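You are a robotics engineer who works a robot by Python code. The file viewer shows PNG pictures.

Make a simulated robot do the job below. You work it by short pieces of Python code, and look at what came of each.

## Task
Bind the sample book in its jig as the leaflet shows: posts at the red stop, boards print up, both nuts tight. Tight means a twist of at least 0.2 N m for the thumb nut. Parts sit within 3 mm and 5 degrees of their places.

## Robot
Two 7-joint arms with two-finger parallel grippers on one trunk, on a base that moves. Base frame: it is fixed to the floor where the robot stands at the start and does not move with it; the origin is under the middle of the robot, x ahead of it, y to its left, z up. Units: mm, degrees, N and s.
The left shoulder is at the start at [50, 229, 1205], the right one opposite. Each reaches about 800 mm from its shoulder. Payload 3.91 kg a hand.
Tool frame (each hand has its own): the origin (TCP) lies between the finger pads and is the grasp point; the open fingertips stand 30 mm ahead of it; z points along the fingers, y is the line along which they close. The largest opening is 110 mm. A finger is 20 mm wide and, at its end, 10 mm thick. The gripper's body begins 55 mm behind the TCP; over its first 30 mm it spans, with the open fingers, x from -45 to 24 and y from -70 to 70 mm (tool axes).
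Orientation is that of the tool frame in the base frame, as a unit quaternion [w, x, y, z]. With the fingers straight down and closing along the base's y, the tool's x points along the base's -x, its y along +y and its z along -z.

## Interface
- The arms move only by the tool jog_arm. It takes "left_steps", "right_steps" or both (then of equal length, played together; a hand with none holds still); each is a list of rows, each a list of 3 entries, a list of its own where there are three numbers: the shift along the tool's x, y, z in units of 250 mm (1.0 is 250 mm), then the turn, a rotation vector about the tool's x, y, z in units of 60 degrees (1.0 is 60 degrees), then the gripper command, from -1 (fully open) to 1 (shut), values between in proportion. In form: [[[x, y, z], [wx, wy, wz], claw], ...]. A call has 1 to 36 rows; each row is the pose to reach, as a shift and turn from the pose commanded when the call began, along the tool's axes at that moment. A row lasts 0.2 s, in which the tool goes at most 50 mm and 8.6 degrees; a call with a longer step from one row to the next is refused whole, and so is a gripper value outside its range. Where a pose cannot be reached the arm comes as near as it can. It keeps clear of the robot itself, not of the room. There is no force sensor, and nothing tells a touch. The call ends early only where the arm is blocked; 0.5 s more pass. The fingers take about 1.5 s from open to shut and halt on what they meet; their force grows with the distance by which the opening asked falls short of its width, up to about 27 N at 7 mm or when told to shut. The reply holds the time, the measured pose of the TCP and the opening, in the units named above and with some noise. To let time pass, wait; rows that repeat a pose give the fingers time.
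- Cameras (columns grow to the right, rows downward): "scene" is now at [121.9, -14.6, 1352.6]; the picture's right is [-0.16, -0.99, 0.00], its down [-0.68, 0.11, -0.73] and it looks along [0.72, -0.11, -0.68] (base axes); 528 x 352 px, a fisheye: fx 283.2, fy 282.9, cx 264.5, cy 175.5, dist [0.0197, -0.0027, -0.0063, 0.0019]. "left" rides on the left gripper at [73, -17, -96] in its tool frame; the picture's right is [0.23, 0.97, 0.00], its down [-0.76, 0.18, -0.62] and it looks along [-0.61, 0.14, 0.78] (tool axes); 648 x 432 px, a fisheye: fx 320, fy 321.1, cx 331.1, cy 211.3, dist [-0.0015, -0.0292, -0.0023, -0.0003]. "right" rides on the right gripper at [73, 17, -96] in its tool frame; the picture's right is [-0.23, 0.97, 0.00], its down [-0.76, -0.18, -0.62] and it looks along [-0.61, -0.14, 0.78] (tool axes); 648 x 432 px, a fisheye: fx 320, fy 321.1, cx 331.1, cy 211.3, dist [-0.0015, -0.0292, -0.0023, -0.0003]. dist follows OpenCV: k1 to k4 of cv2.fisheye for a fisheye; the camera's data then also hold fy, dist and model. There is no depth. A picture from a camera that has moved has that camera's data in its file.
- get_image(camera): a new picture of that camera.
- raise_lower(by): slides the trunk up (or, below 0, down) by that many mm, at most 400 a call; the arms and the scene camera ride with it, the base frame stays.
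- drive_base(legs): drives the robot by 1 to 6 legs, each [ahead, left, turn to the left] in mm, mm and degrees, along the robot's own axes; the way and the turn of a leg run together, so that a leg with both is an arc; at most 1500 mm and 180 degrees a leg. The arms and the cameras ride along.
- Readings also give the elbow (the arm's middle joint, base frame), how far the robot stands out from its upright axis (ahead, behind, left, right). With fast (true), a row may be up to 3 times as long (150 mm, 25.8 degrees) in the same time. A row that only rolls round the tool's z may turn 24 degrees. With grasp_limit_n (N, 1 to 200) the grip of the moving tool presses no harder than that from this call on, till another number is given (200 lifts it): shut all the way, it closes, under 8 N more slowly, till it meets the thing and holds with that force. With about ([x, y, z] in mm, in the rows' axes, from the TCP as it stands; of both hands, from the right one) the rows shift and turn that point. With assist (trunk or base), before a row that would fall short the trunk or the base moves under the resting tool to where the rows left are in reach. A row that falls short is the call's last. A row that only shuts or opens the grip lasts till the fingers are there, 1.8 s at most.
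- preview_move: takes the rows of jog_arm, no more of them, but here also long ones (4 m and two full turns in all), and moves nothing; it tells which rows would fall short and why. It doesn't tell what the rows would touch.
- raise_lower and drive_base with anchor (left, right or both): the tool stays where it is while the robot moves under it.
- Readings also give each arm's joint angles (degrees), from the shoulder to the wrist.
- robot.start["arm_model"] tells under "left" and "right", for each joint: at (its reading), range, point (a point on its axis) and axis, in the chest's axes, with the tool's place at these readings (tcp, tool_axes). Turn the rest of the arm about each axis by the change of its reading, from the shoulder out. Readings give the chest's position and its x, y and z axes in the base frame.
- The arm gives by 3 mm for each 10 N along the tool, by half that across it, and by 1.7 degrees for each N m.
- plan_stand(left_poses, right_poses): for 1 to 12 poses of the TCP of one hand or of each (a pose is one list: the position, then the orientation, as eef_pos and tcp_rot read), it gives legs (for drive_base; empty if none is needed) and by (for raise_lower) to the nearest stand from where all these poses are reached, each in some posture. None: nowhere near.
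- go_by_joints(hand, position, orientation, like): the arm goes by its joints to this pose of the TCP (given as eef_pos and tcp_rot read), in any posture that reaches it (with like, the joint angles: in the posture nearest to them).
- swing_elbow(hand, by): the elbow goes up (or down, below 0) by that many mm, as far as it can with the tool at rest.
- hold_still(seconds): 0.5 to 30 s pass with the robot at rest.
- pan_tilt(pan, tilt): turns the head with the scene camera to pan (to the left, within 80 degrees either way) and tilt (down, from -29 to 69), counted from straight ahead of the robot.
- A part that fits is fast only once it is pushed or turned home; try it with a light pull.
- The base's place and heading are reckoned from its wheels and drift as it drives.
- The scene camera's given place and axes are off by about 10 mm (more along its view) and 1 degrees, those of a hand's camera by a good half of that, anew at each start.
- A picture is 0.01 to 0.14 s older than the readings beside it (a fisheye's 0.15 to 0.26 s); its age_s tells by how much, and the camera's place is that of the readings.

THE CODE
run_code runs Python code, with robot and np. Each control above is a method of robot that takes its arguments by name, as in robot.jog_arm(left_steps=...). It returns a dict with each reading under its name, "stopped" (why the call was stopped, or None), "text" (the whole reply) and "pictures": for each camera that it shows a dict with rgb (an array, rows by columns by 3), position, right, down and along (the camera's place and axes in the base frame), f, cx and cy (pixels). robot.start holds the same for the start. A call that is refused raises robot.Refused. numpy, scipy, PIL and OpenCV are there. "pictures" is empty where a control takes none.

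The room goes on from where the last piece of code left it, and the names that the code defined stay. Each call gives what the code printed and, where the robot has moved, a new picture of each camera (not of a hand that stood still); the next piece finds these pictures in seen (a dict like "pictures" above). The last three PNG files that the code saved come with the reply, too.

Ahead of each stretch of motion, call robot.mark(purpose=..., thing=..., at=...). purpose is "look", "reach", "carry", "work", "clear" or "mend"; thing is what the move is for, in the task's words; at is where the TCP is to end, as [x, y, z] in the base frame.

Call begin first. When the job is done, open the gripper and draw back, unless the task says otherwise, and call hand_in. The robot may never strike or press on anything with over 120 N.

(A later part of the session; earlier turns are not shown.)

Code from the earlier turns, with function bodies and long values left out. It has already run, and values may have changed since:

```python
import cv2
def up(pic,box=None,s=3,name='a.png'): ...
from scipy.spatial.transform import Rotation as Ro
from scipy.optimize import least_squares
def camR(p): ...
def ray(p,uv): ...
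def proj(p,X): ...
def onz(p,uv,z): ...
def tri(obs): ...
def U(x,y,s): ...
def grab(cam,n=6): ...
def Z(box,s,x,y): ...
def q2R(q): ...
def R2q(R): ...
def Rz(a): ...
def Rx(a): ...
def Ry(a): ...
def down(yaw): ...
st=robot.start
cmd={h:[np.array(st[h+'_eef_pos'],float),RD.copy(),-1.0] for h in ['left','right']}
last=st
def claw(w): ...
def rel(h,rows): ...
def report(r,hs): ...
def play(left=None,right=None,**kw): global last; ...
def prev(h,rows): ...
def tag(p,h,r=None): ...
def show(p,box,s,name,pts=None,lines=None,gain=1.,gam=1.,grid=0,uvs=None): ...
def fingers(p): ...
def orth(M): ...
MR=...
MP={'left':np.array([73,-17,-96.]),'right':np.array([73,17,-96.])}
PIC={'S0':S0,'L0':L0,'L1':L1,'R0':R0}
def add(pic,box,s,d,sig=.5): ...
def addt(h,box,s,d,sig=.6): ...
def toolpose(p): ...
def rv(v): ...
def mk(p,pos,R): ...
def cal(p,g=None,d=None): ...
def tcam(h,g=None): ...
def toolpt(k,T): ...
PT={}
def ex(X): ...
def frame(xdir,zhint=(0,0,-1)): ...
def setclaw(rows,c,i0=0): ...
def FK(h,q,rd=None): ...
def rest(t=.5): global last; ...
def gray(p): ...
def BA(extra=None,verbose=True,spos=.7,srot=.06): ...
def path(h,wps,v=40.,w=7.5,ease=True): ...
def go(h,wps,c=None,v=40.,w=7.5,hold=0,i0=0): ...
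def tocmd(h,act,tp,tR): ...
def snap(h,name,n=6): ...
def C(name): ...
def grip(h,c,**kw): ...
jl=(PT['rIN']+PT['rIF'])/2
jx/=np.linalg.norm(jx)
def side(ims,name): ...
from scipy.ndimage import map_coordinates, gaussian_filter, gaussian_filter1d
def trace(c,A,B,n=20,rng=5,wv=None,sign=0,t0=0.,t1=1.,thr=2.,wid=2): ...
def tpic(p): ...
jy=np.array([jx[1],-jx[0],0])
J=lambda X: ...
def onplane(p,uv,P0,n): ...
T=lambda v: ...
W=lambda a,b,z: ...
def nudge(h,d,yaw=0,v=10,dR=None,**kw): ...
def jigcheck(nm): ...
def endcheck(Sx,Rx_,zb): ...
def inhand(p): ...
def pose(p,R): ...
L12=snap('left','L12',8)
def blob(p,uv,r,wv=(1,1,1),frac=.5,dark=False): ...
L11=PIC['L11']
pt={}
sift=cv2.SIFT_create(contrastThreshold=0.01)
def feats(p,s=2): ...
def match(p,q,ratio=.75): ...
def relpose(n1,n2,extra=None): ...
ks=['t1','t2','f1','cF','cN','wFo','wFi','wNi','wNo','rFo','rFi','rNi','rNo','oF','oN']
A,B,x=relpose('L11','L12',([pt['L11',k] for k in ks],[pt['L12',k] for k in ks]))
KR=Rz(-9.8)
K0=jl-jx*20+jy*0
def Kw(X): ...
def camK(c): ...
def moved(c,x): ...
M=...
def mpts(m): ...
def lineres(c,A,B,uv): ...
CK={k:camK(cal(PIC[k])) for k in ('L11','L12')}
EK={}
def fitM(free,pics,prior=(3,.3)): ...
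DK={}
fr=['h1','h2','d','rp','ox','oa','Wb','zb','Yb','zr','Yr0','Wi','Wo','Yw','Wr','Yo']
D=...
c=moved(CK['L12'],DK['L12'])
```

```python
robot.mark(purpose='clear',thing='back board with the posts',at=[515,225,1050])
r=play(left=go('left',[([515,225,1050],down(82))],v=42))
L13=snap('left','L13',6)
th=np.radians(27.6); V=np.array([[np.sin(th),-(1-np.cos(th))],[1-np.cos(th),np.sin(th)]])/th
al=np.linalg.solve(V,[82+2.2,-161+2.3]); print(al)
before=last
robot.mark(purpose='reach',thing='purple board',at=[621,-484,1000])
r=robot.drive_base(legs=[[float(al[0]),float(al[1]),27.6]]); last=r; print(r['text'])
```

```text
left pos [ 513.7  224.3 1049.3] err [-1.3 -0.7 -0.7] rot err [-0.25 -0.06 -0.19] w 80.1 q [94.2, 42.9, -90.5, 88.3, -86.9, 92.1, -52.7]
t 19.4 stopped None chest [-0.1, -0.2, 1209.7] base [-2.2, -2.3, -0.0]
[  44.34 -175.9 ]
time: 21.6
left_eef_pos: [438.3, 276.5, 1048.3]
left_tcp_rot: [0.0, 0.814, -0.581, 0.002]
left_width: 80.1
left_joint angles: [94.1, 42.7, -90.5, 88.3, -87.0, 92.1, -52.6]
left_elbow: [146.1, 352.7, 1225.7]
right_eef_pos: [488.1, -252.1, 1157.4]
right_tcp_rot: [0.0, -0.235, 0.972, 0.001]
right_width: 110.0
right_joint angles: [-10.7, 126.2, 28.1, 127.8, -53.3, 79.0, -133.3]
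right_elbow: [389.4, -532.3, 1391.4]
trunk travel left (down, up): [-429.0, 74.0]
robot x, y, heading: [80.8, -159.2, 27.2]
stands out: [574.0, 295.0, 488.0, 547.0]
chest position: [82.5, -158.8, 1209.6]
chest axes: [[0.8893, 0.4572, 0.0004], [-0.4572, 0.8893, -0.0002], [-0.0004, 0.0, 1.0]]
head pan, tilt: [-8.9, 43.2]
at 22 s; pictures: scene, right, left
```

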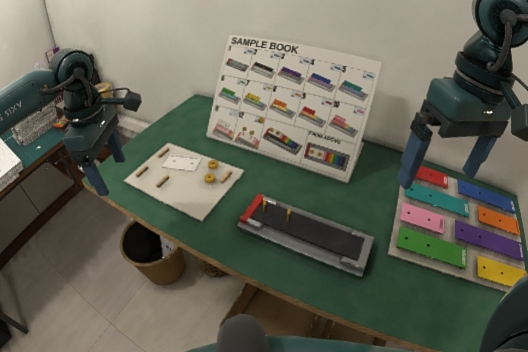

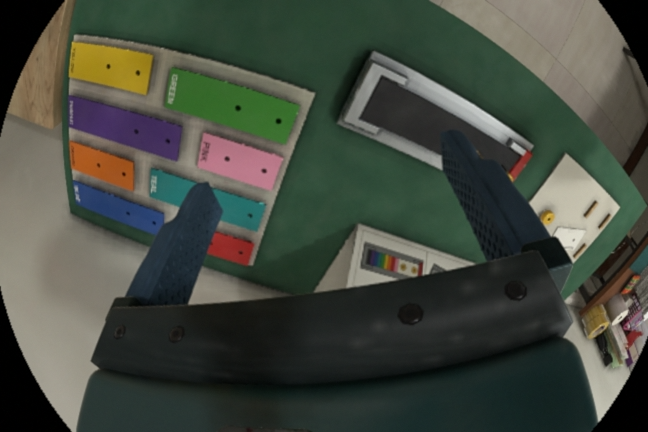

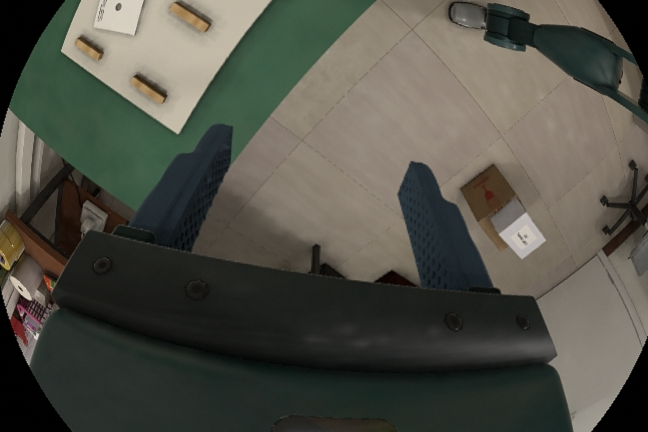

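```python
def sync(h,r=None):
    r=r or last; cmd[h][0]=np.array(r[h+'_eef_pos'],float); cmd[h][1]=q2R(r[h+'_tcp_rot'])
sync('left'); sync('right')
R8=snap('right','R8',8); S9=snap('scene','S9',8)
names=['green1','green2','pink1','pink2','purple1','purple2','yellow1','T2NL','T2NR','jNL','jNR','nN','nF','T1NR','T1NL','T1FR','lfBL','lfTL']
show(cal(R8),(55,25,325,275),5.5,'a.png',pts=[PT[k] for k in names],gam=.8)
show(cal(S9),(110,125,528,300),3.7,'b.png',pts=[PT[k] for k in names],gam=.8)
show(cal(R8),(325,40,635,260),5,'c.png',pts=[PT[k] for k in names],gam=.8)
```

```text
at 22 s; pictures: a.png, b.png, c.png
```

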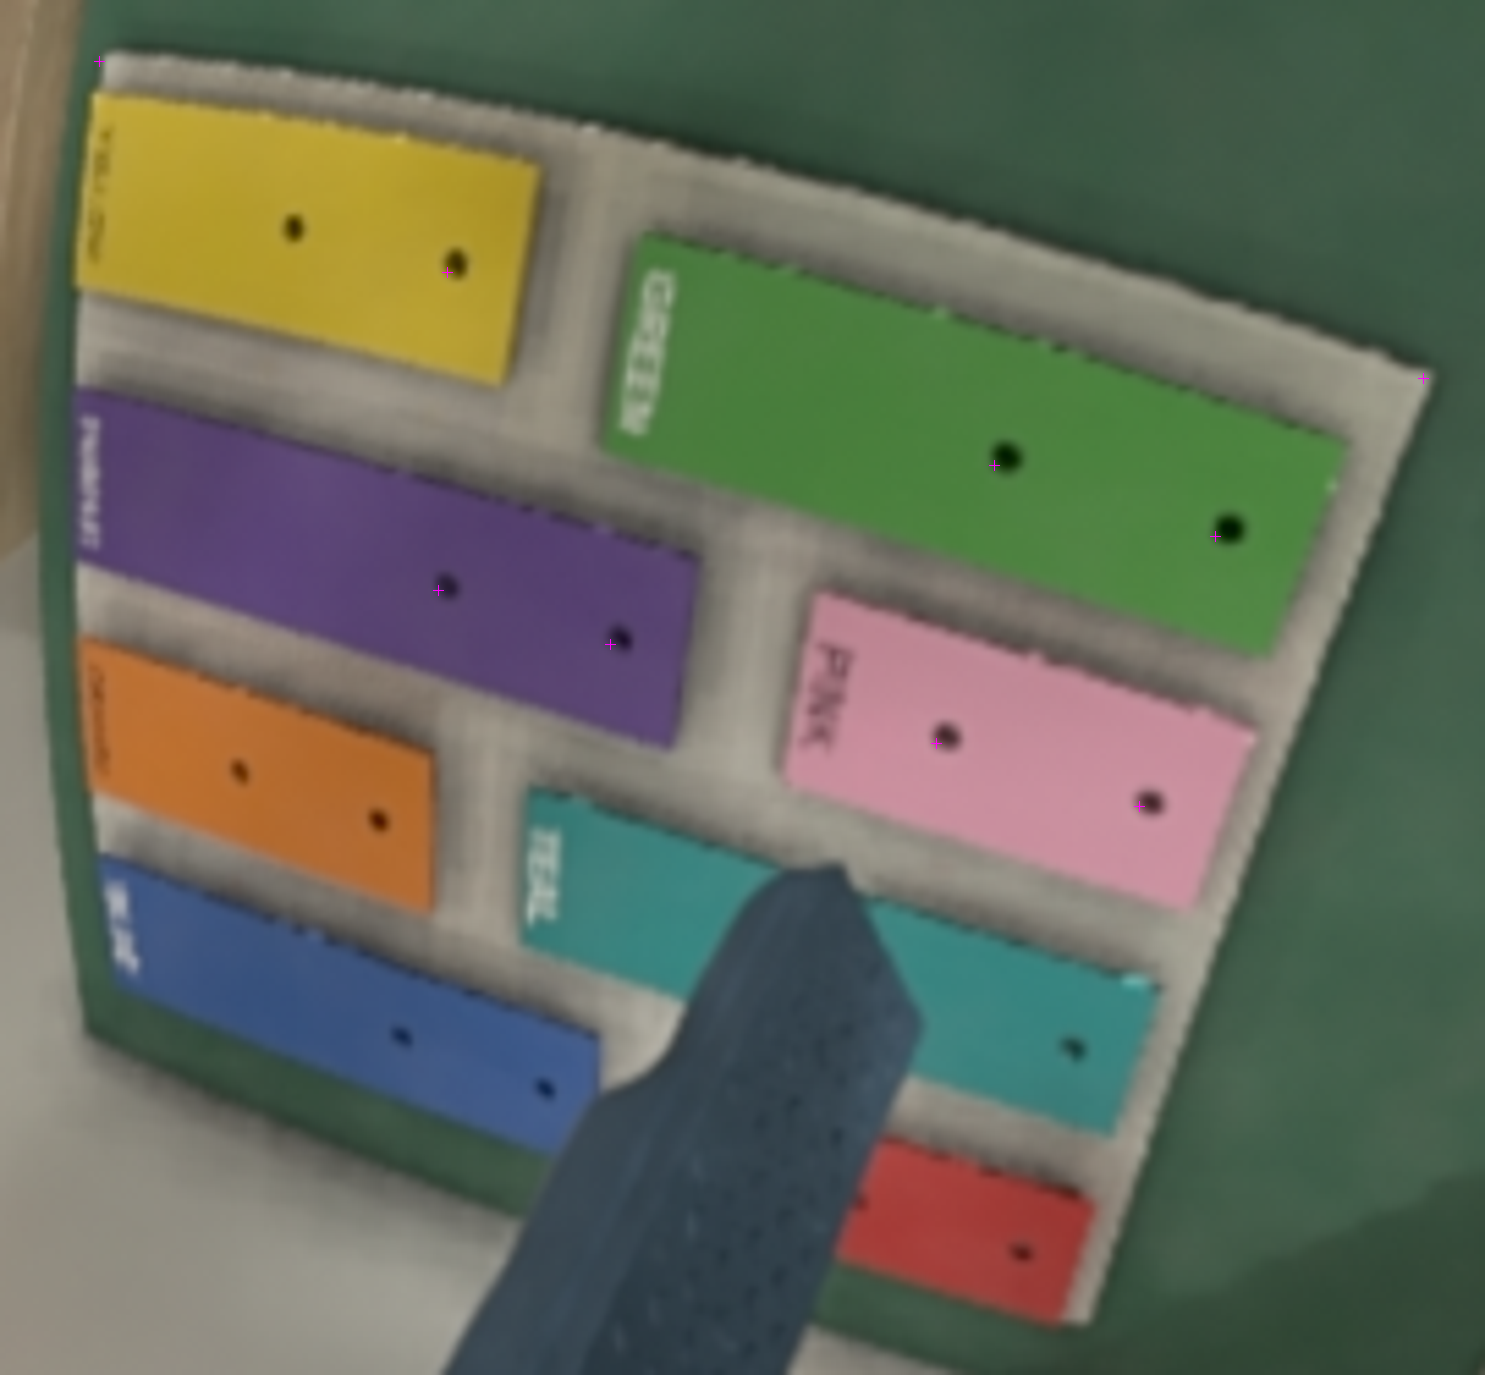

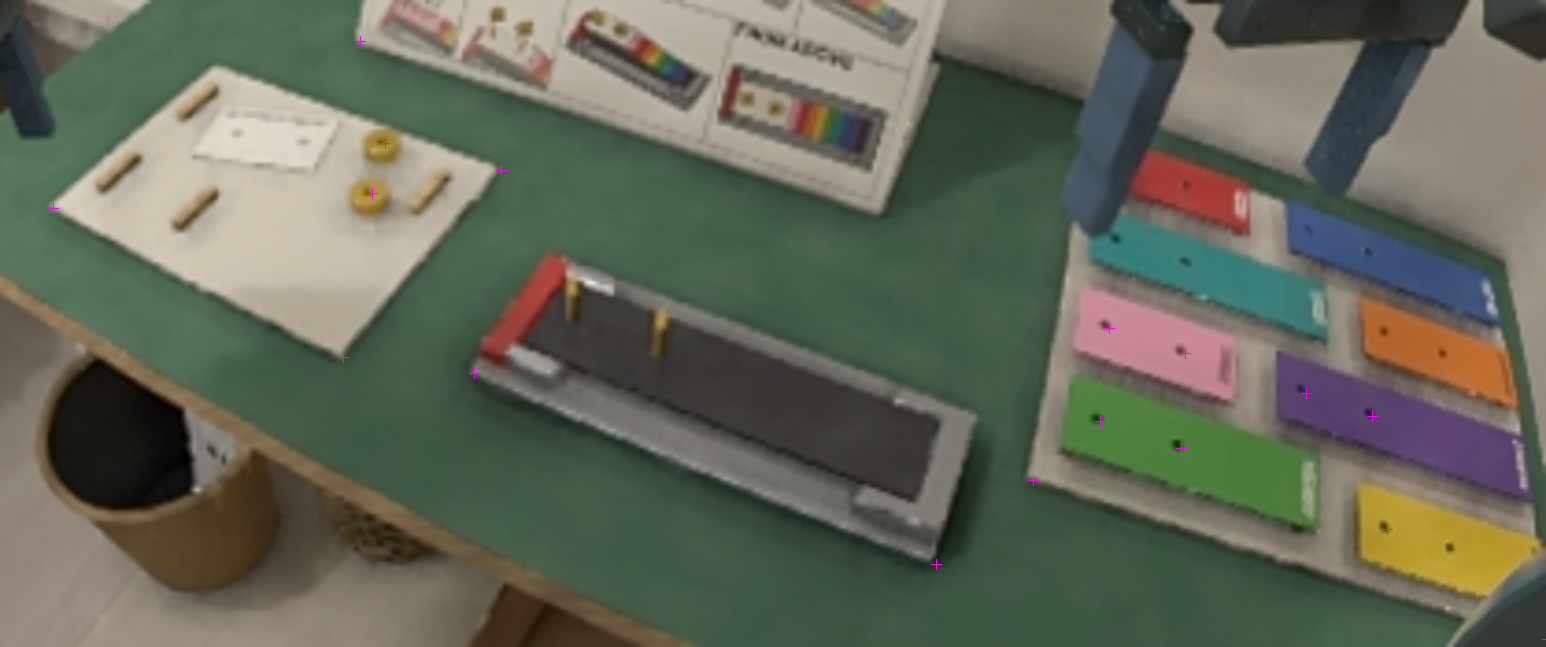

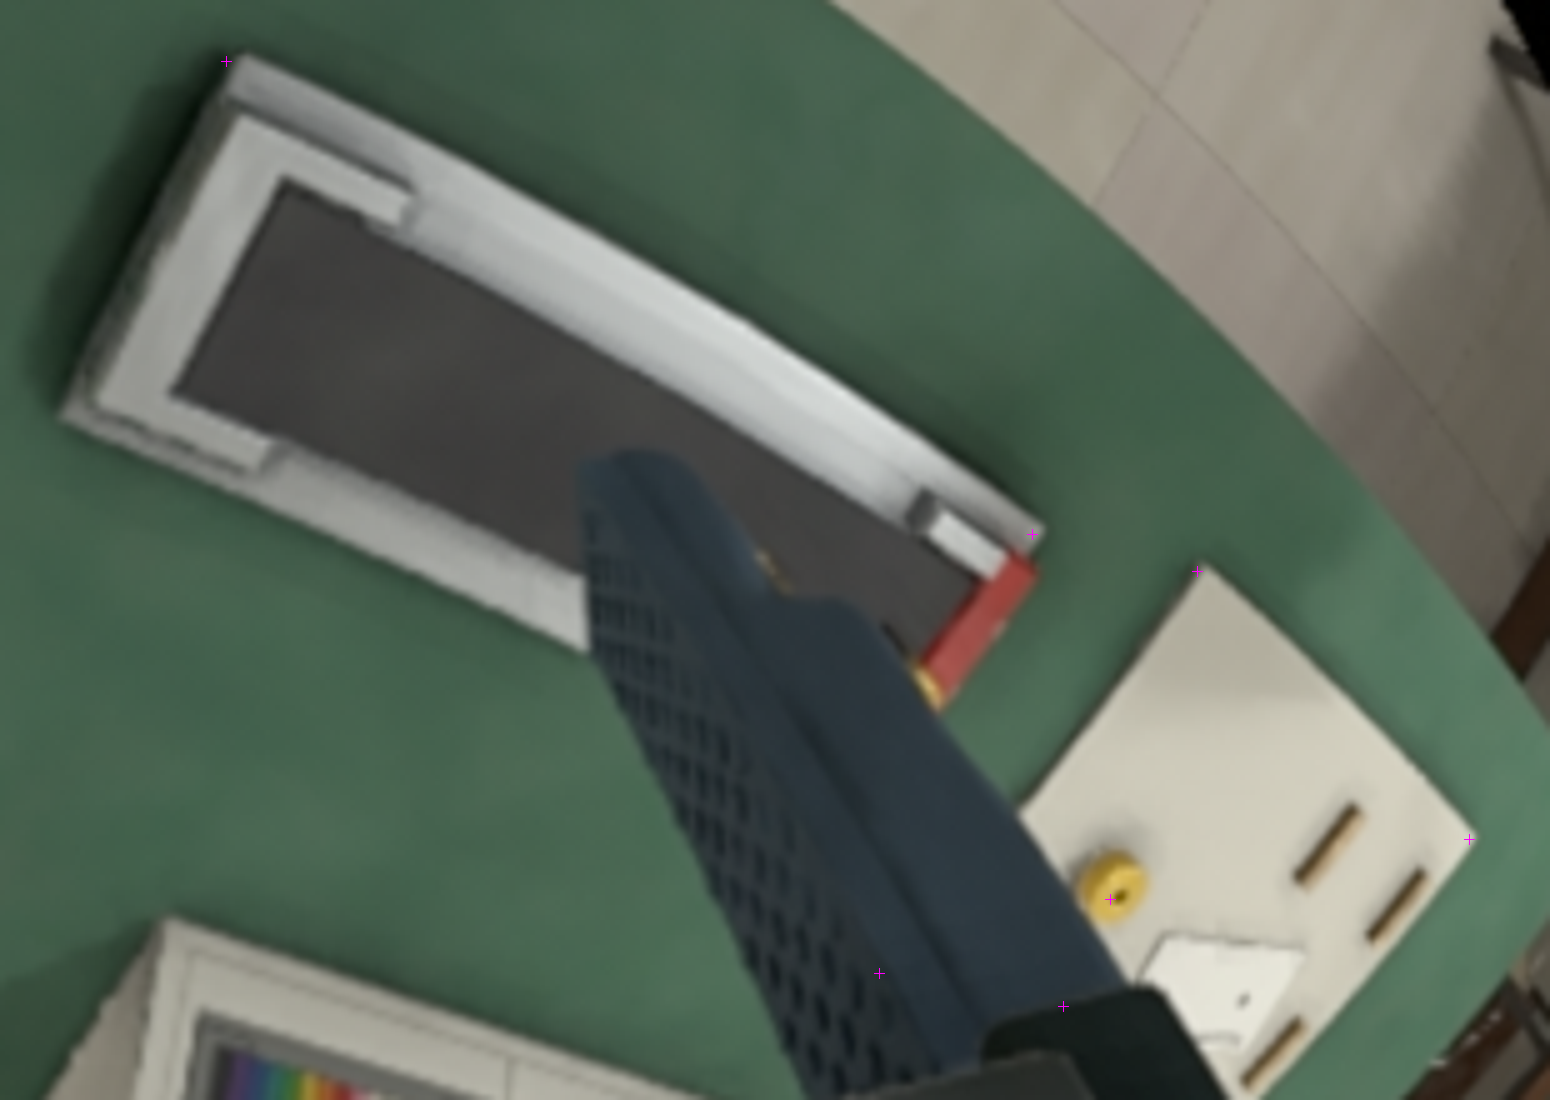

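```python
c=cal(R8); b=(55,25); HO={}
for n,(a1,a2) in dict(yellow=((456,264),(294,228)),green=((1228,528),(1006,457)),purple=((620,638),(447,587)),pink=((1150,802),(946,736)),orange=((379,820),(239,772)),blue=((545,1088),(402,1036)),teal=((1073,1048),None),red=((1022,1252),None)).items():
    HO[n]=[onz(c,Z(b,5.5,*a),891.5)[0] if a else None for a in (a1,a2)]
cs=cal(S9); b=(110,125)
for n,(a1,a2) in dict(yellow=((1385,527),(1450,547)),green=((1096,418),(1177,444)),purple=((1301,389),(1369,413)),pink=((1105,324),(1180,350)),orange=((1384,331),(1442,353)),blue=((1310,232),(1368,251)),teal=((1115,238),(1186,261))).items():
    s_=[onz(cs,Z(b,3.7,*a),891.5)[0] for a in (a1,a2)]
    print(n,HO[n],s_)
HO['teal'][1]=HO['teal'][0]+[-6,-51.7,0]; HO['red'][1]=HO['red'][0]+[-6.4,-51.6,0]
for n,(a,b_) in HO.items(): print(n,a,np.linalg.norm(a-b_).round(1),np.degrees(np.arctan2(*(a-b_)[1::-1])).round(1))
def IK(h,p,R,q0,rd,ez=None):
    m=st['arm_model'][h]; rg=np.array(m['range'])
    def elbow(q):
        T=np.eye(4)
        for i in range(3):
            ax=np.array(m['axis'][i]); ax/=np.linalg.norm(ax); Rr_=Ro.from_rotvec(ax*np.radians(q[i]-m['at'][i])).as_matrix(); pp=np.array(m['point'][i]); A=np.eye(4); A[:3,:3]=Rr_; A[:3,3]=pp-Rr_@pp; T=T@A
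        e=T[:3,:3]@np.array(m['point'][3])+T[:3,3]; return np.array(rd['chest axes']).T@e+np.array(rd['chest position'])
    def f(q):
        a,B_=FK(h,q,rd); o=[a-p,np.degrees(Ro.from_matrix(B_@R.T).as_rotvec())*5,(q-q0)*1e-3]
        if ez is not None: o.append([(elbow(q)[2]-ez)*.1])
        return np.concatenate(o)
    s=least_squares(f,np.clip(q0,rg[:,0]+.1,rg[:,1]-.1),bounds=(rg[:,0],rg[:,1])); return s.x,np.linalg.norm(s.fun[:6]),elbow(s.x)
def gpose(n,z=916.5):
    a,b_=HO[n]; d=(a-b_)/np.linalg.norm(a-b_); g=a-d*37; g[2]=z; return g,frame(d)
q0=np.array([60,65,-110,95,-100,100,-90.])
for n in HO:
    for z in (916,980):
        print(n,z,*IK('right',*gpose(n,z),q0,last,1130))
print('jig',*IK('right',np.array([543,-30,965.]),down(-99.8),q0,last,1130))
```

```text
yellow [array([ 531.09, -490.75,  891.5 ]), array([ 523.63, -542.58,  891.5 ])] [array([ 534.84, -491.46,  891.5 ]), array([ 528.07, -543.23,  891.5 ])]
green [array([ 568.39, -295.54,  891.5 ]), array([ 561.21, -347.36,  891.5 ])] [array([ 572.73, -294.63,  891.5 ]), array([ 566.16, -346.6 ,  891.5 ])]
purple [array([ 623.75, -443.33,  891.5 ]), array([ 616.96, -495.34,  891.5 ])] [array([ 628.81, -442.25,  891.5 ]), array([ 620.8 , -495.28,  891.5 ])]
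pink [array([ 642.51, -303.22,  891.5 ]), array([ 635.01, -355.31,  891.5 ])] [array([ 647.22, -302.42,  891.5 ]), array([ 639.37, -354.02,  891.5 ])]
orange [array([ 693.69, -527.01,  891.5 ]), array([ 686.65, -579.61,  891.5 ])] [array([ 698.6, -526.6,  891.5]), array([ 690.4 , -578.48,  891.5 ])]
blue [array([ 781.56, -480.56,  891.5 ]), array([ 774.08, -532.49,  891.5 ])] [array([ 784.82, -480.79,  891.5 ]), array([ 779.98, -533.35,  891.5 ])]
teal [array([ 723.65, -315.18,  891.5 ]), None] [array([ 727.99, -313.86,  891.5 ]), array([ 721.57, -366.85,  891.5 ])]
yellow [ 531.09 -490.75  891.5 ] 52.4 81.8
green [ 568.39 -295.54  891.5 ] 52.3 82.1
purple [ 623.75 -443.33  891.5 ] 52.4 82.6
pink [ 642.51 -303.22  891.5 ] 52.6 81.8
orange [ 693.69 -527.01  891.5 ] 53.1 82.4
blue [ 781.56 -480.56  891.5 ] 52.5 81.8
teal [ 723.65 -315.18  891.5 ] 52.0 83.4
red [ 806.89 -325.06  891.5 ] 52.0 82.9
yellow 916 [ 118.43  121.06 -125.46  114.45 -107.31   86.56  -56.2 ] 1.575151971667503e-05 [ 247.8  -639.43 1130.  ]
yellow 980 [ 120.06  121.16 -114.47  117.42 -102.57   98.5   -55.98] 1.415129078101638e-05 [ 249.6  -639.33 1130.  ]
green 916 [  15.33   75.32  -27.66  118.25 -108.03   86.6   -20.67] 0.00011746670202939207 [ 403.54 -585.8  1130.  ]
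green 980 [  15.45   74.46  -15.09  121.29 -102.39   98.49  -20.41] 0.00011921974010644409 [ 405.05 -584.73 1130.  ]
purple 916 [ 133.66   98.53 -147.     99.68  -98.26   77.56  -50.26] 0.8335826088393974 [ 360.32 -620.   1173.29]
purple 980 [ 152.23  105.59 -147.    102.38 -102.59   97.04  -51.68] 0.23869931602208885 [ 352.65 -616.47 1137.5 ]
pink 916 [  37.76   71.57  -45.91  101.11 -105.5    86.44  -30.61] 5.231356343370218e-05 [ 434.7  -560.81 1130.  ]
pink 980 [  37.     70.77  -33.36  103.93 -103.67   98.57  -30.53] 5.520796068038482e-05 [ 435.96 -559.64 1130.  ]
orange 916 [   3.47   74.98   -2.33   71.14 -104.59   86.38  -72.8 ] 0.00014652466510230554 [ 390.61 -594.33 1130.  ]
orange 980 [   4.98   74.12    9.14   74.24 -109.32   98.93  -73.03] 0.00013985555504884503 [ 392.23 -593.32 1130.  ]
blue 916 [  55.05   61.83  -46.11   43.08 -109.54   86.7   -78.93] 3.8193495333828166e-05 [ 476.57 -513.32 1130.01]
blue 980 [  54.19   60.39  -26.94   47.67 -123.6    99.78  -79.82] 6.741195220683932e-05 [ 478.32 -510.82 1130.01]
teal 916 [  54.62   63.7   -58.19   78.19 -104.42   86.37  -45.48] 1.8403757250226476e-05 [ 471.43 -520.35 1130.  ]
teal 980 [  53.62   62.92  -44.95   81.15 -107.48   98.82  -45.63] 1.990322509617594e-05 [ 472.51 -518.9  1130.  ]
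red 916 [  65.98   48.47  -59.91   44.13 -109.14   86.67  -63.66] 4.4404226656793544e-05 [ 513.7  -442.62 1130.  ]
red 980 [  64.89   47.2   -41.03   48.61 -122.71   99.73  -64.51] 7.286490840188393e-05 [ 514.7  -439.83 1130.01]
jig [  72.71   27.98  -77.02   94.82 -104.82   95.77   11.37] 3.0123351747800445e-05 [ 531.76 -329.43 1130.  ]
at 22 s; pictures: none, as the robot has not moved
```

```python
q0=np.array([0,70,-20,100,-105,90,-50.])
g,Rp=gpose('purple',985)
for ez in (1130,1090,1060): print(ez,*IK('right',g,Rp,q0,last,ez))
print(*IK('right',*gpose('yellow',916),q0,last,1090))
qt=IK('right',g,Rp,q0,last,1090)[0]; qs=np.array(last['right_joint angles'])
for f in np.linspace(0,1,7):
    p_,R2_=FK('right',qs+(qt-qs)*f,last); print(p_,R2_[:,2])
```

```text
1130 [ -24.14   73.15   31.7   102.43 -103.73   99.54  -52.02] 5.109068084518104e-05 [ 353.54 -614.01 1130.  ]
1090 [ -12.23   65.79   27.59  102.43 -111.1   107.84  -54.69] 2.878755164245848e-05 [ 355.75 -598.02 1090.  ]
1060 [  -5.31   59.65   27.19  102.43 -117.74  114.32  -57.84] 1.945489346083112e-05 [ 359.66 -579.85 1060.  ]
[ -49.75   53.91   50.24  114.44 -112.54   94.53  -59.09] 3.391962645619798e-05 [ 242.22 -626.08 1090.  ]
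[ 488.28 -252.14 1158.66] [ 0.  0. -1.]
[ 533.1  -278.44 1159.28] [ 0.07  0.05 -1.  ]
[ 573.15 -313.8  1149.45] [ 0.12  0.08 -0.99]
[ 604.88 -355.81 1127.07] [ 0.15  0.08 -0.99]
[ 624.81 -400.68 1091.31] [ 0.14  0.06 -0.99]
[ 630.1  -443.73 1043.04] [ 0.09  0.03 -1.  ]
[ 618.96 -480.02  985.  ] [-0. -0. -1.]
at 22 s; pictures: none, as the robot has not moved
```

```python
g,Rp=gpose('purple',980)
qt=IK('right',g,Rp,q0,last,1105)[0]
robot.mark(purpose='reach',thing='purple board',at=gpose('purple')[0].tolist())
r=robot.go_by_joints(hand='right',position=g.tolist(),orientation=[float(x) for x in R2q(Rp)],like=qt.tolist()); last=r
cmd['right'][0]=g.copy(); cmd['right'][1]=Rp.copy(); report(r,['right']); print(r['text'])
R9=snap('right','R9',8); c=cal(R9)
show(c,(80,0,580,320),3,'a.png',pts=[x for v in HO.values() for x in v],lines=fingers(c),gam=.8)
```

```text
right pos [ 618.2 -480.9  980.5] err [-0.76 -0.88  0.5 ] rot err [-0.02 -0.32 -0.1 ] w 110.0 q [-18.4, 69.0, 29.4, 102.8, -107.9, 103.2, -53.1]
t 24.1 stopped None chest [83.0, -159.0, 1209.1] base [81.0, -159.4, 27.2]
time: 24.1
left_eef_pos: [438.7, 276.4, 1048.3]
left_tcp_rot: [0.0, 0.814, -0.581, 0.002]
left_width: 80.1
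left_joint angles: [94.2, 42.7, -90.5, 88.2, -86.9, 92.1, -52.6]
left_elbow: [146.1, 352.7, 1225.7]
right_eef_pos: [618.2, -480.9, 980.5]
right_tcp_rot: [0.002, 0.752, 0.659, 0.002]
right_width: 110.0
right_joint angles: [-18.4, 69.0, 29.4, 102.8, -107.9, 103.2, -53.1]
right_elbow: [350.4, -607.7, 1106.4]
trunk travel left (down, up): [-429.0, 74.0]
robot x, y, heading: [81.0, -159.4, 27.2]
stands out: [574.0, 295.0, 487.0, 589.0]
chest position: [83.0, -159.0, 1209.1]
chest axes: [[0.8893, 0.4574, 0.0001], [-0.4574, 0.8893, -0.0001], [-0.0001, 0.0, 1.0]]
head pan, tilt: [-8.9, 43.2]
at 24 s; pictures: scene, right, a.png
```

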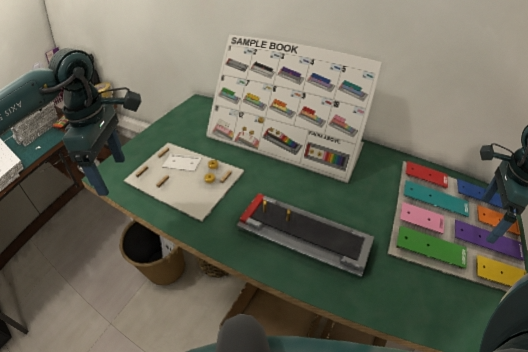

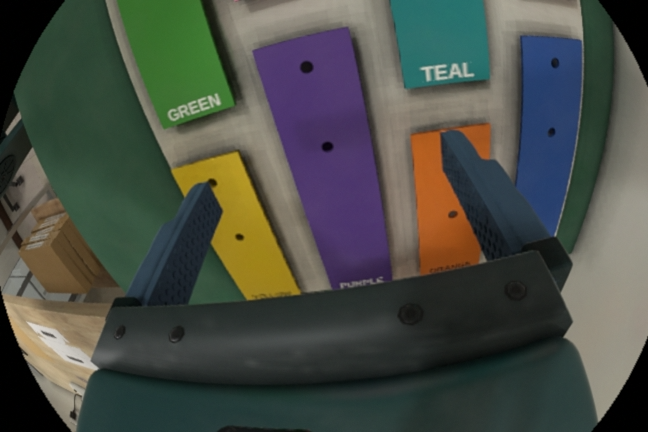

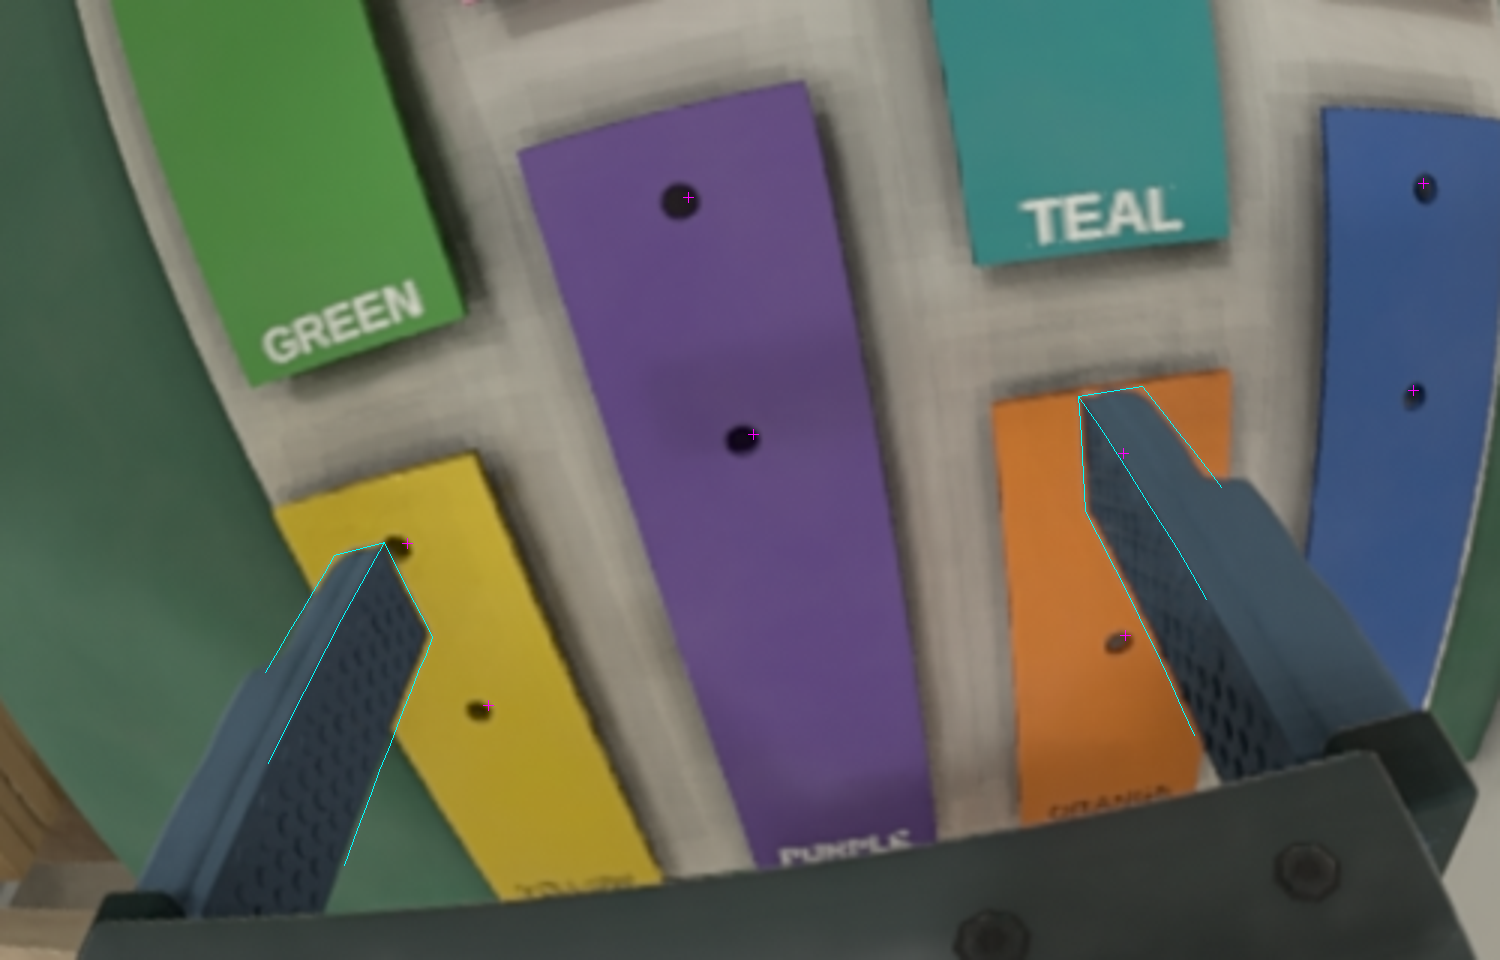

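```python
BW,BD,BE=27.5,52.1,18.05
def rim(c,P0,R,r0=3.4,rng=3.,n=24,wv=(1,1,1),sign=1):
    im=c['rgbf']@np.array(wv,float); out=[]; u0=proj(c,P0)
    for a in np.linspace(0,2*np.pi,n,endpoint=False):
        u=proj(c,P0+R@np.array([np.cos(a),np.sin(a),0])*r0); d=u-u0; d/=np.linalg.norm(d)
        s=np.arange(-rng-2,rng+2.01,.25); g=u+s[:,None]*d
        if g.min()<0: continue
        pr=map_coordinates(im,[g[:,1],g[:,0]],order=1); m=gaussian_filter1d(pr,2.5,order=1)*4*sign; m2=m.copy(); m2[:8]=-1e9; m2[-8:]=-1e9; i=int(np.argmax(m2))
        if m[i]<3 or m[i]<m[i-1] or m[i]<m[i+1]: continue
        out.append(u+(s[i]+.125*(m[i-1]-m[i+1])/(m[i-1]-2*m[i]+m[i+1]))*d)
    return np.array(out).reshape(-1,2)
def findhole(c,X,r=12):
    uv=proj(c,X); g=gray(c); s=gaussian_filter(g,2.5)-gaussian_filter(g,7)
    x0,y0=int(uv[0]),int(uv[1]); ya,xa=max(0,y0-r),max(0,x0-r); w=s[ya:y0+r+1,xa:x0+r+1]; j,i=np.unravel_index(np.argmin(w),w.shape)
    return np.array([xa+i,ya+j],float)
def fitboard(c,P0,R,segs,tilt=.15,holes=True,end=True,find=True,verbose=True,rh=3.4,hsig=.35,rng0=5):
    """board frame: origin hole 1 on top face, x to the near end, z down. segs: x ranges of the long edges that are free"""
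    P0=np.array(P0,float); R=R.copy(); R00=R.copy()
    if find:
        a=onplane(c,findhole(c,P0),P0,R[:,2])[0]; b=onplane(c,findhole(c,P0-R[:,0]*BD),P0,R[:,2])[0]
        x=(a-b)/np.linalg.norm(a-b); P0=(a+b)/2+x*BD/2; R=frame(x,R[:,2]); R00=R.copy()
    r_=rh
    for it,rng in enumerate((rng0,3,2)):
        Bp=lambda v:P0+R@np.array(v,float)
        col=np.median(np.array([c['rgbf'][int(round(u[1])),int(round(u[0]))] for u in proj(c,np.array([Bp((x,y,0)) for x in (-12,-20,-30) for y in (-12,0,12)]))]),0)
        E=[]
        for s in (-1,1):
            for (x0,x1) in segs:
                e=trace(c,Bp((x0,s*BW,0)),Bp((x1,s*BW,0)),max(3,int(abs(x1-x0)/3)),rng)
                if len(e): E.append((1,s*BW,e))
        if end:
            e=trace(c,Bp((BE,-23,0)),Bp((BE,23,0)),14,rng)
            if len(e): E.append((0,BE,e))
        H=[(x,rim(c,Bp((x,0,0)),R,r_,min(rng,3))) for x in (0,-BD)] if holes else []
        def f(x,det=False):
            p=P0+x[:3]; Q=rv(x[3:6])@R; o=[]; k=c['f']/np.linalg.norm(p-c['position'])
            for ax,val,e in E: o.append((((onplane(c,e,p,Q[:,2])-p)@Q)[:,ax]-val)*k/.35)
            for hx,e in H:
                if len(e): o.append((np.linalg.norm(((onplane(c,e,p,Q[:,2])-p)@Q)[:,:2]-[hx,0],axis=1)-x[6])*k/hsig)
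            if det: return [(round(float(a.mean()*.35/k),2),round(float(a.std()*.35/k),2),len(a)) for a in o]
            o.append(np.degrees(np.cross(Q[:,2],R00[:,2]))/tilt); o.append([(x[6]-rh)/.5]); o.append(x[:3]/20)
            return np.concatenate(o)
        s=least_squares(f,np.array([0,0,0,0,0,0,r_]),loss='cauchy',f_scale=1.5); det=f(s.x,True)
        P0=P0+s.x[:3]; R=rv(s.x[3:6])@R; r_=s.x[6]
    uv=np.vstack([e for _,_,e in E]+[e for _,e in H])
    if verbose: print('board',P0,'x',R[:,0].round(4).tolist(),'z',np.degrees(R[:2,2]),'rh %.2f'%r_,det)
    return P0,R,uv
a,b_=HO['purple']
P0,Rb,uv=fitboard(c,a,frame(a-b_),[(14,-120)])
print(c['tR'].T@(P0-c['tp']))
show(c,(220,10,420,300),4,'a.png',uvs=uv,gam=.7)
```

```text
board [ 622.41 -442.78  894.27] x [0.1459, 0.9893, -0.0002] z [ 0.12 -0.03] rh 3.50 [(0.04, 0.08, 44), (-0.03, 0.07, 44), (0.16, 0.08, 14), (0.09, 0.09, 24), (-0.12, 0.17, 24)]
[38.43 -1.33 86.18]
at 24 s; pictures: a.png
```

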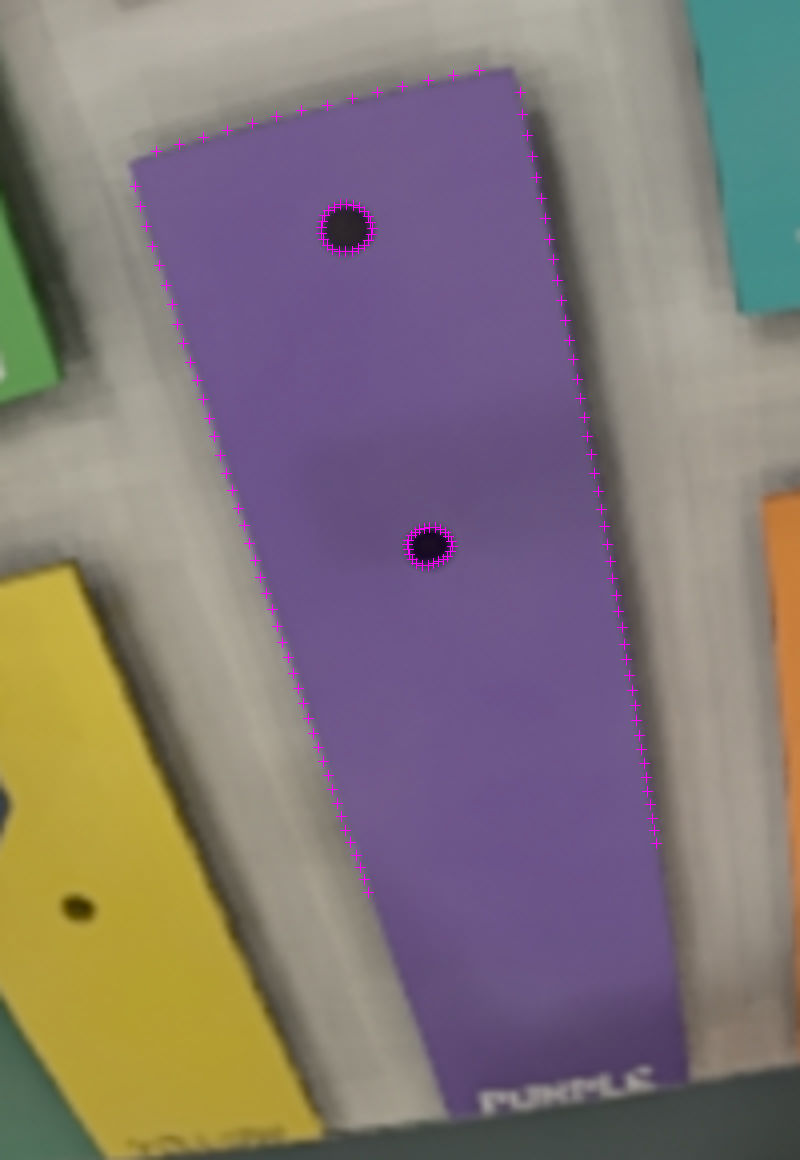

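```python
GX,GZ=37.,25.
def descend(h,c,P0,Rb,opening=66,v=13,gx=None,gz=None):
    gx=GX if gx is None else gx; gz=GZ if gz is None else gz
    Rt=frame([Rb[0,0],Rb[1,0],0]); t=P0-Rt[:,0]*gx-Rt[:,2]*gz
    tp,tR=tocmd(h,(c['tp'],c['tR']),t,Rt); tR=frame([tR[0,0],tR[1,0],0])
    mid=tp.copy(); mid[2]=tp[2]+min(20,.5*(cmd[h][0][2]-tp[2]))
    return play(**{h:go(h,[(mid,tR),(tp,tR)],c=claw(opening),v=v)})
r=descend('right',c,P0,Rb,67,v=12)
R10=snap('right','R10',6); t=tpic(R10)
FREE=[(14,-22),(-62,-85)]
Ph,Rh,uv=fitboard(t,(GX,0,GZ),np.eye(3),FREE,tilt=.4)
tt=dict(t,tp=np.zeros(3),tR=np.eye(3),w=R10['w'])
show(t,(150,0,480,310),4,'a.png',uvs=uv,gam=.7,lines=fingers(tt))
```

```text
right pos [ 617.4 -477.3  918.3] err [-0.37  1.2  -0.47] rot err [0.26 0.23 0.14] w 67.7 q [-21.9, 69.0, 21.6, 100.2, -109.2, 91.9, -52.8]
t 26.0 stopped None chest [83.6, -159.6, 1208.8] base [81.0, -159.4, 27.2]
board [38.    1.11 22.48] x [1.0, 0.0003, -0.0037] z [0.21 1.48] rh 3.64 [(0.01, 0.03, 12), (0.03, 0.04, 7), (-0.04, 0.06, 12), (-0.04, 0.09, 7), (0.14, 0.07, 14), (0.04, 0.1, 24), (-0.05, 0.12, 24)]
at 26 s; pictures: scene, right, a.png
```

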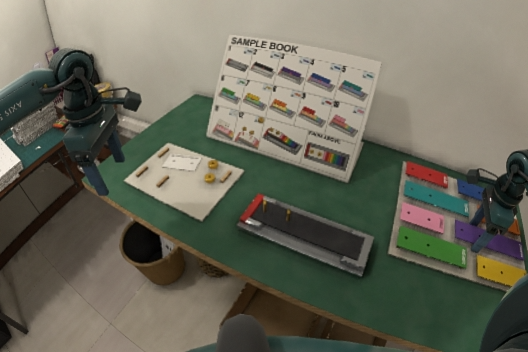

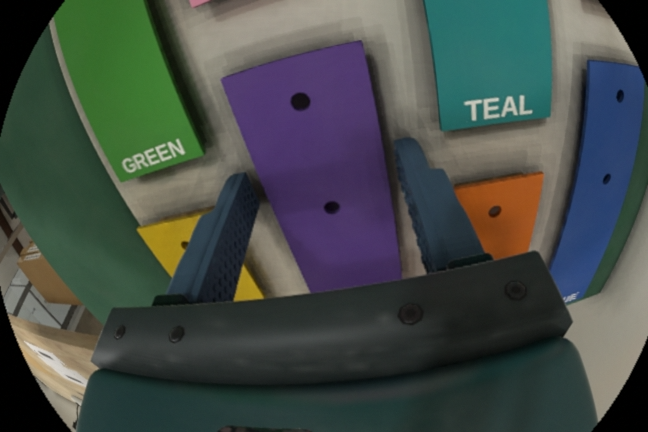

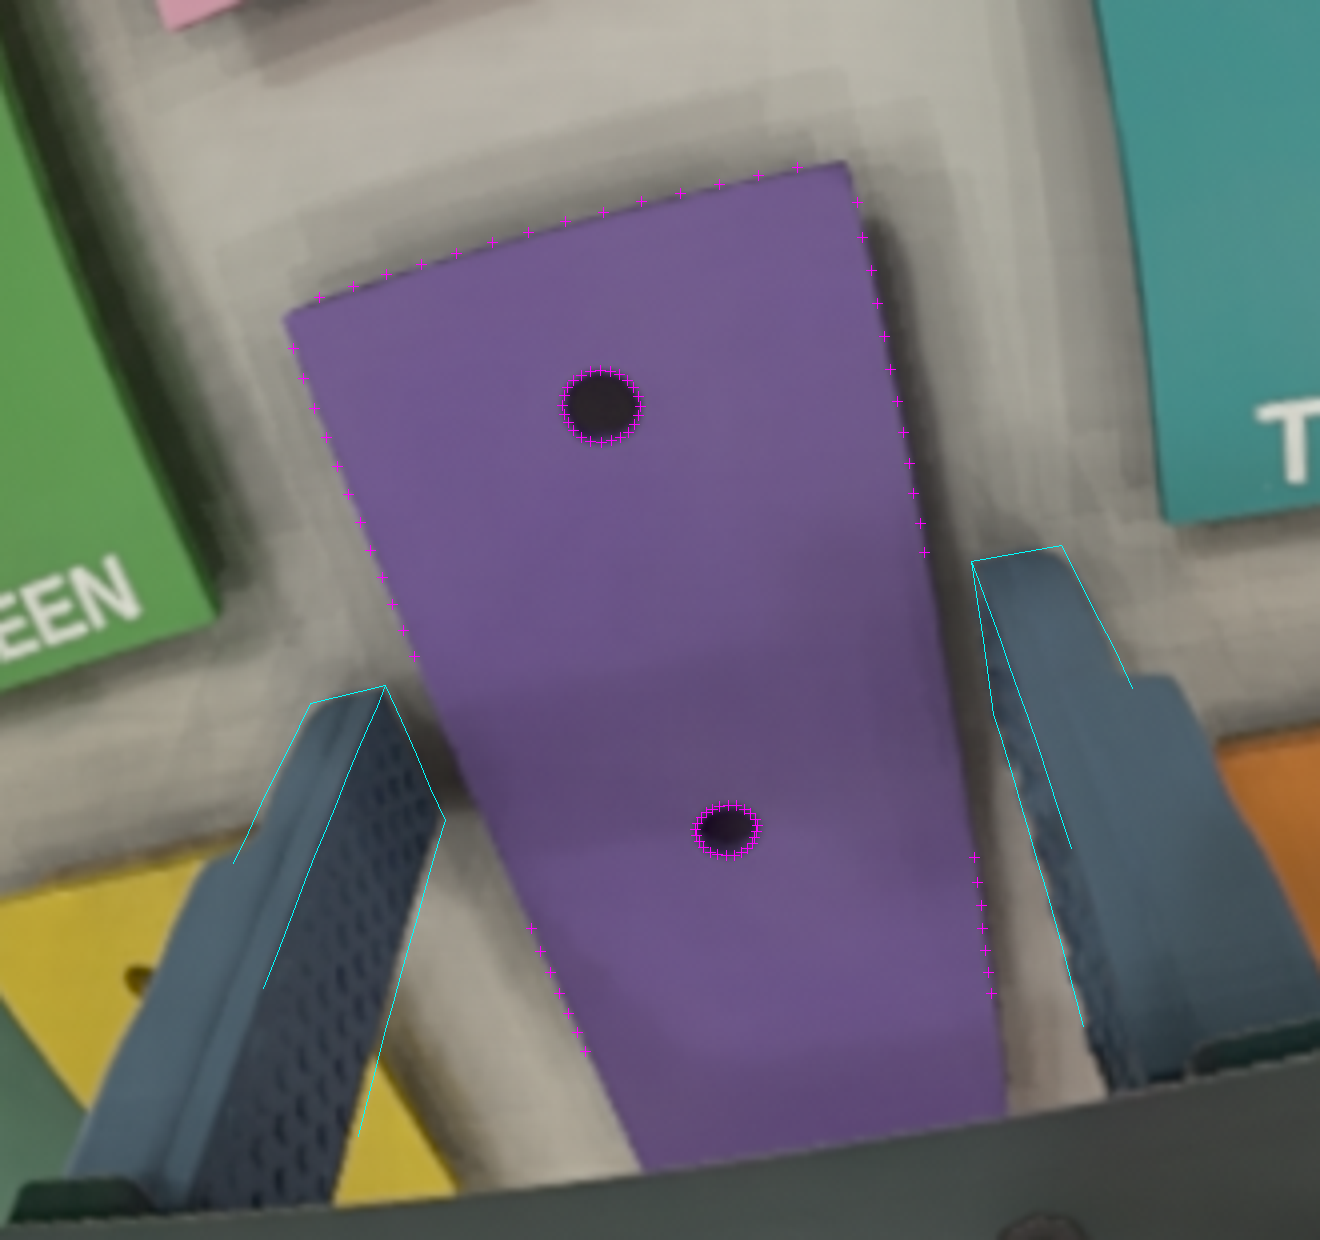

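```python
def fitboard(c,P0,R,segs,tilt=.15,holes=True,end=True,find=True,verbose=True,rh=3.55,hsig=.35,rng0=5,roll=.12):
    P0=np.array(P0,float); R=R.copy(); R00=R.copy()
    if find:
        a=onplane(c,findhole(c,P0),P0,R[:,2])[0]; b=onplane(c,findhole(c,P0-R[:,0]*BD),P0,R[:,2])[0]
        x=(a-b)/np.linalg.norm(a-b); P0=(a+b)/2+x*BD/2; R=frame(x,R[:,2]); R00=R.copy()
    r_=rh
    for it,rng in enumerate((rng0,3,2)):
        Bp=lambda v:P0+R@np.array(v,float)
        E=[]
        for s in (-1,1):
            for (x0,x1) in segs:
                e=trace(c,Bp((x0,s*BW,0)),Bp((x1,s*BW,0)),max(3,int(abs(x1-x0)/3)),rng)
                if len(e): E.append((1,s*BW,e))
        if end:
            e=trace(c,Bp((BE,-23,0)),Bp((BE,23,0)),14,rng)
            if len(e): E.append((0,BE,e))
        H=[(x,rim(c,Bp((x,0,0)),R,r_,min(rng,3))) for x in (0,-BD)] if holes else []
        def f(x,det=False):
            p=P0+x[:3]; Q=rv(x[3:6])@R; o=[]; k=c['f']/np.linalg.norm(p-c['position'])
            for ax,val,e in E: o.append((((onplane(c,e,p,Q[:,2])-p)@Q)[:,ax]-val)*k/(.5 if ax else .7))
            if det: o=[a*(.5 if ax else .7)/k for a,(ax,_,_) in zip(o,E)]
            for hx,e in H:
                if len(e): o.append((np.linalg.norm(((onplane(c,e,p,Q[:,2])-p)@Q)[:,:2]-[hx,0],axis=1)-x[6])*(1 if det else k/hsig))
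            if det: return [(round(float(a.mean()),2),round(float(a.std()),2),len(a)) for a in o]
            tl=np.degrees(R00.T@Q[:,2])
            for _ in range(9): o.append([tl[0]/tilt/3,tl[1]/roll/3])
            o.append([(x[6]-rh)/.5]); o.append(x[:3]/20)
            return np.concatenate(o)
        s=least_squares(f,np.array([0,0,0,0,0,0,r_]),loss='cauchy',f_scale=1.5); det=f(s.x,True)
        P0=P0+s.x[:3]; R=rv(s.x[3:6])@R; r_=s.x[6]
    uv=np.vstack([e for _,_,e in E]+[e for _,e in H])
    if verbose: print('board',P0,'yaw %.2f'%np.degrees(np.arctan2(R[1,0],R[0,0])),'z',np.degrees(R[:2,2]),'rh %.2f'%r_,det)
    return P0,R,uv
Ph,Rh,uv=fitboard(t,(GX,0,GZ),np.eye(3),FREE,tilt=.4)
p,R,c0=cmd['right']; p=p+[0,0,2.2]+R[:,1]*1.0
r=play(right=[(p,R,c0),(p,R,1.),(p,R,1.)])
R11=snap('right','R11',6); t=tpic(R11)
Ph,Rh,uv=fitboard(t,(GX,0,GZ),np.eye(3),FREE,tilt=.4)
show(t,(150,0,480,310),4,'a.png',uvs=uv,gam=.7)
off=np.array([-2.7,2.8,0])
post1=Kw((0,0,35))+off+[0,0,3]; print(post1)
Rj=down(-99.8); hov=post1-Rj[:,0]*GX+[0,0,25+3+12]
rows=go('right',[(p+[0,0,22],R,18),(p+[-5,50,70],R),(hov+KR@[40,-32,0]+[15,-40,12],Rj),(hov+KR@[40,-32,0],Rj)],v=42)
print(len(rows)); _=prev('right',rows)
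```

```text
board [37.77  1.09 22.98] yaw -0.01 z [0.01 0.13] rh 3.65 [(0.1, 0.03, 12), (0.18, 0.03, 7), (0.02, 0.06, 12), (-0.03, 0.09, 7), (0.29, 0.03, 14), (0.04, 0.07, 24), (-0.06, 0.12, 24)]
right pos [ 618.8 -478.6  920.1] err [ 0.04  0.05 -0.87] rot err [-0.16  0.01 -0.09] w 53.9 q [-21.6, 69.4, 21.6, 100.2, -109.0, 92.2, -52.3]
t 27.1 stopped None chest [83.6, -159.6, 1208.8] base [81.0, -159.4, 27.2]
board [37.93 -0.88 25.9 ] yaw -0.63 z [0.19 0.13] rh 3.66 [(0.07, 0.03, 12), (0.19, 0.04, 7), (-0.01, 0.11, 12), (0.01, 0.24, 7), (0.35, 0.03, 14), (0.03, 0.06, 24), (-0.04, 0.09, 24)]
[546.17  10.11 936.5 ]
15
every row is in reach
at 27 s; pictures: scene, right, a.png
```

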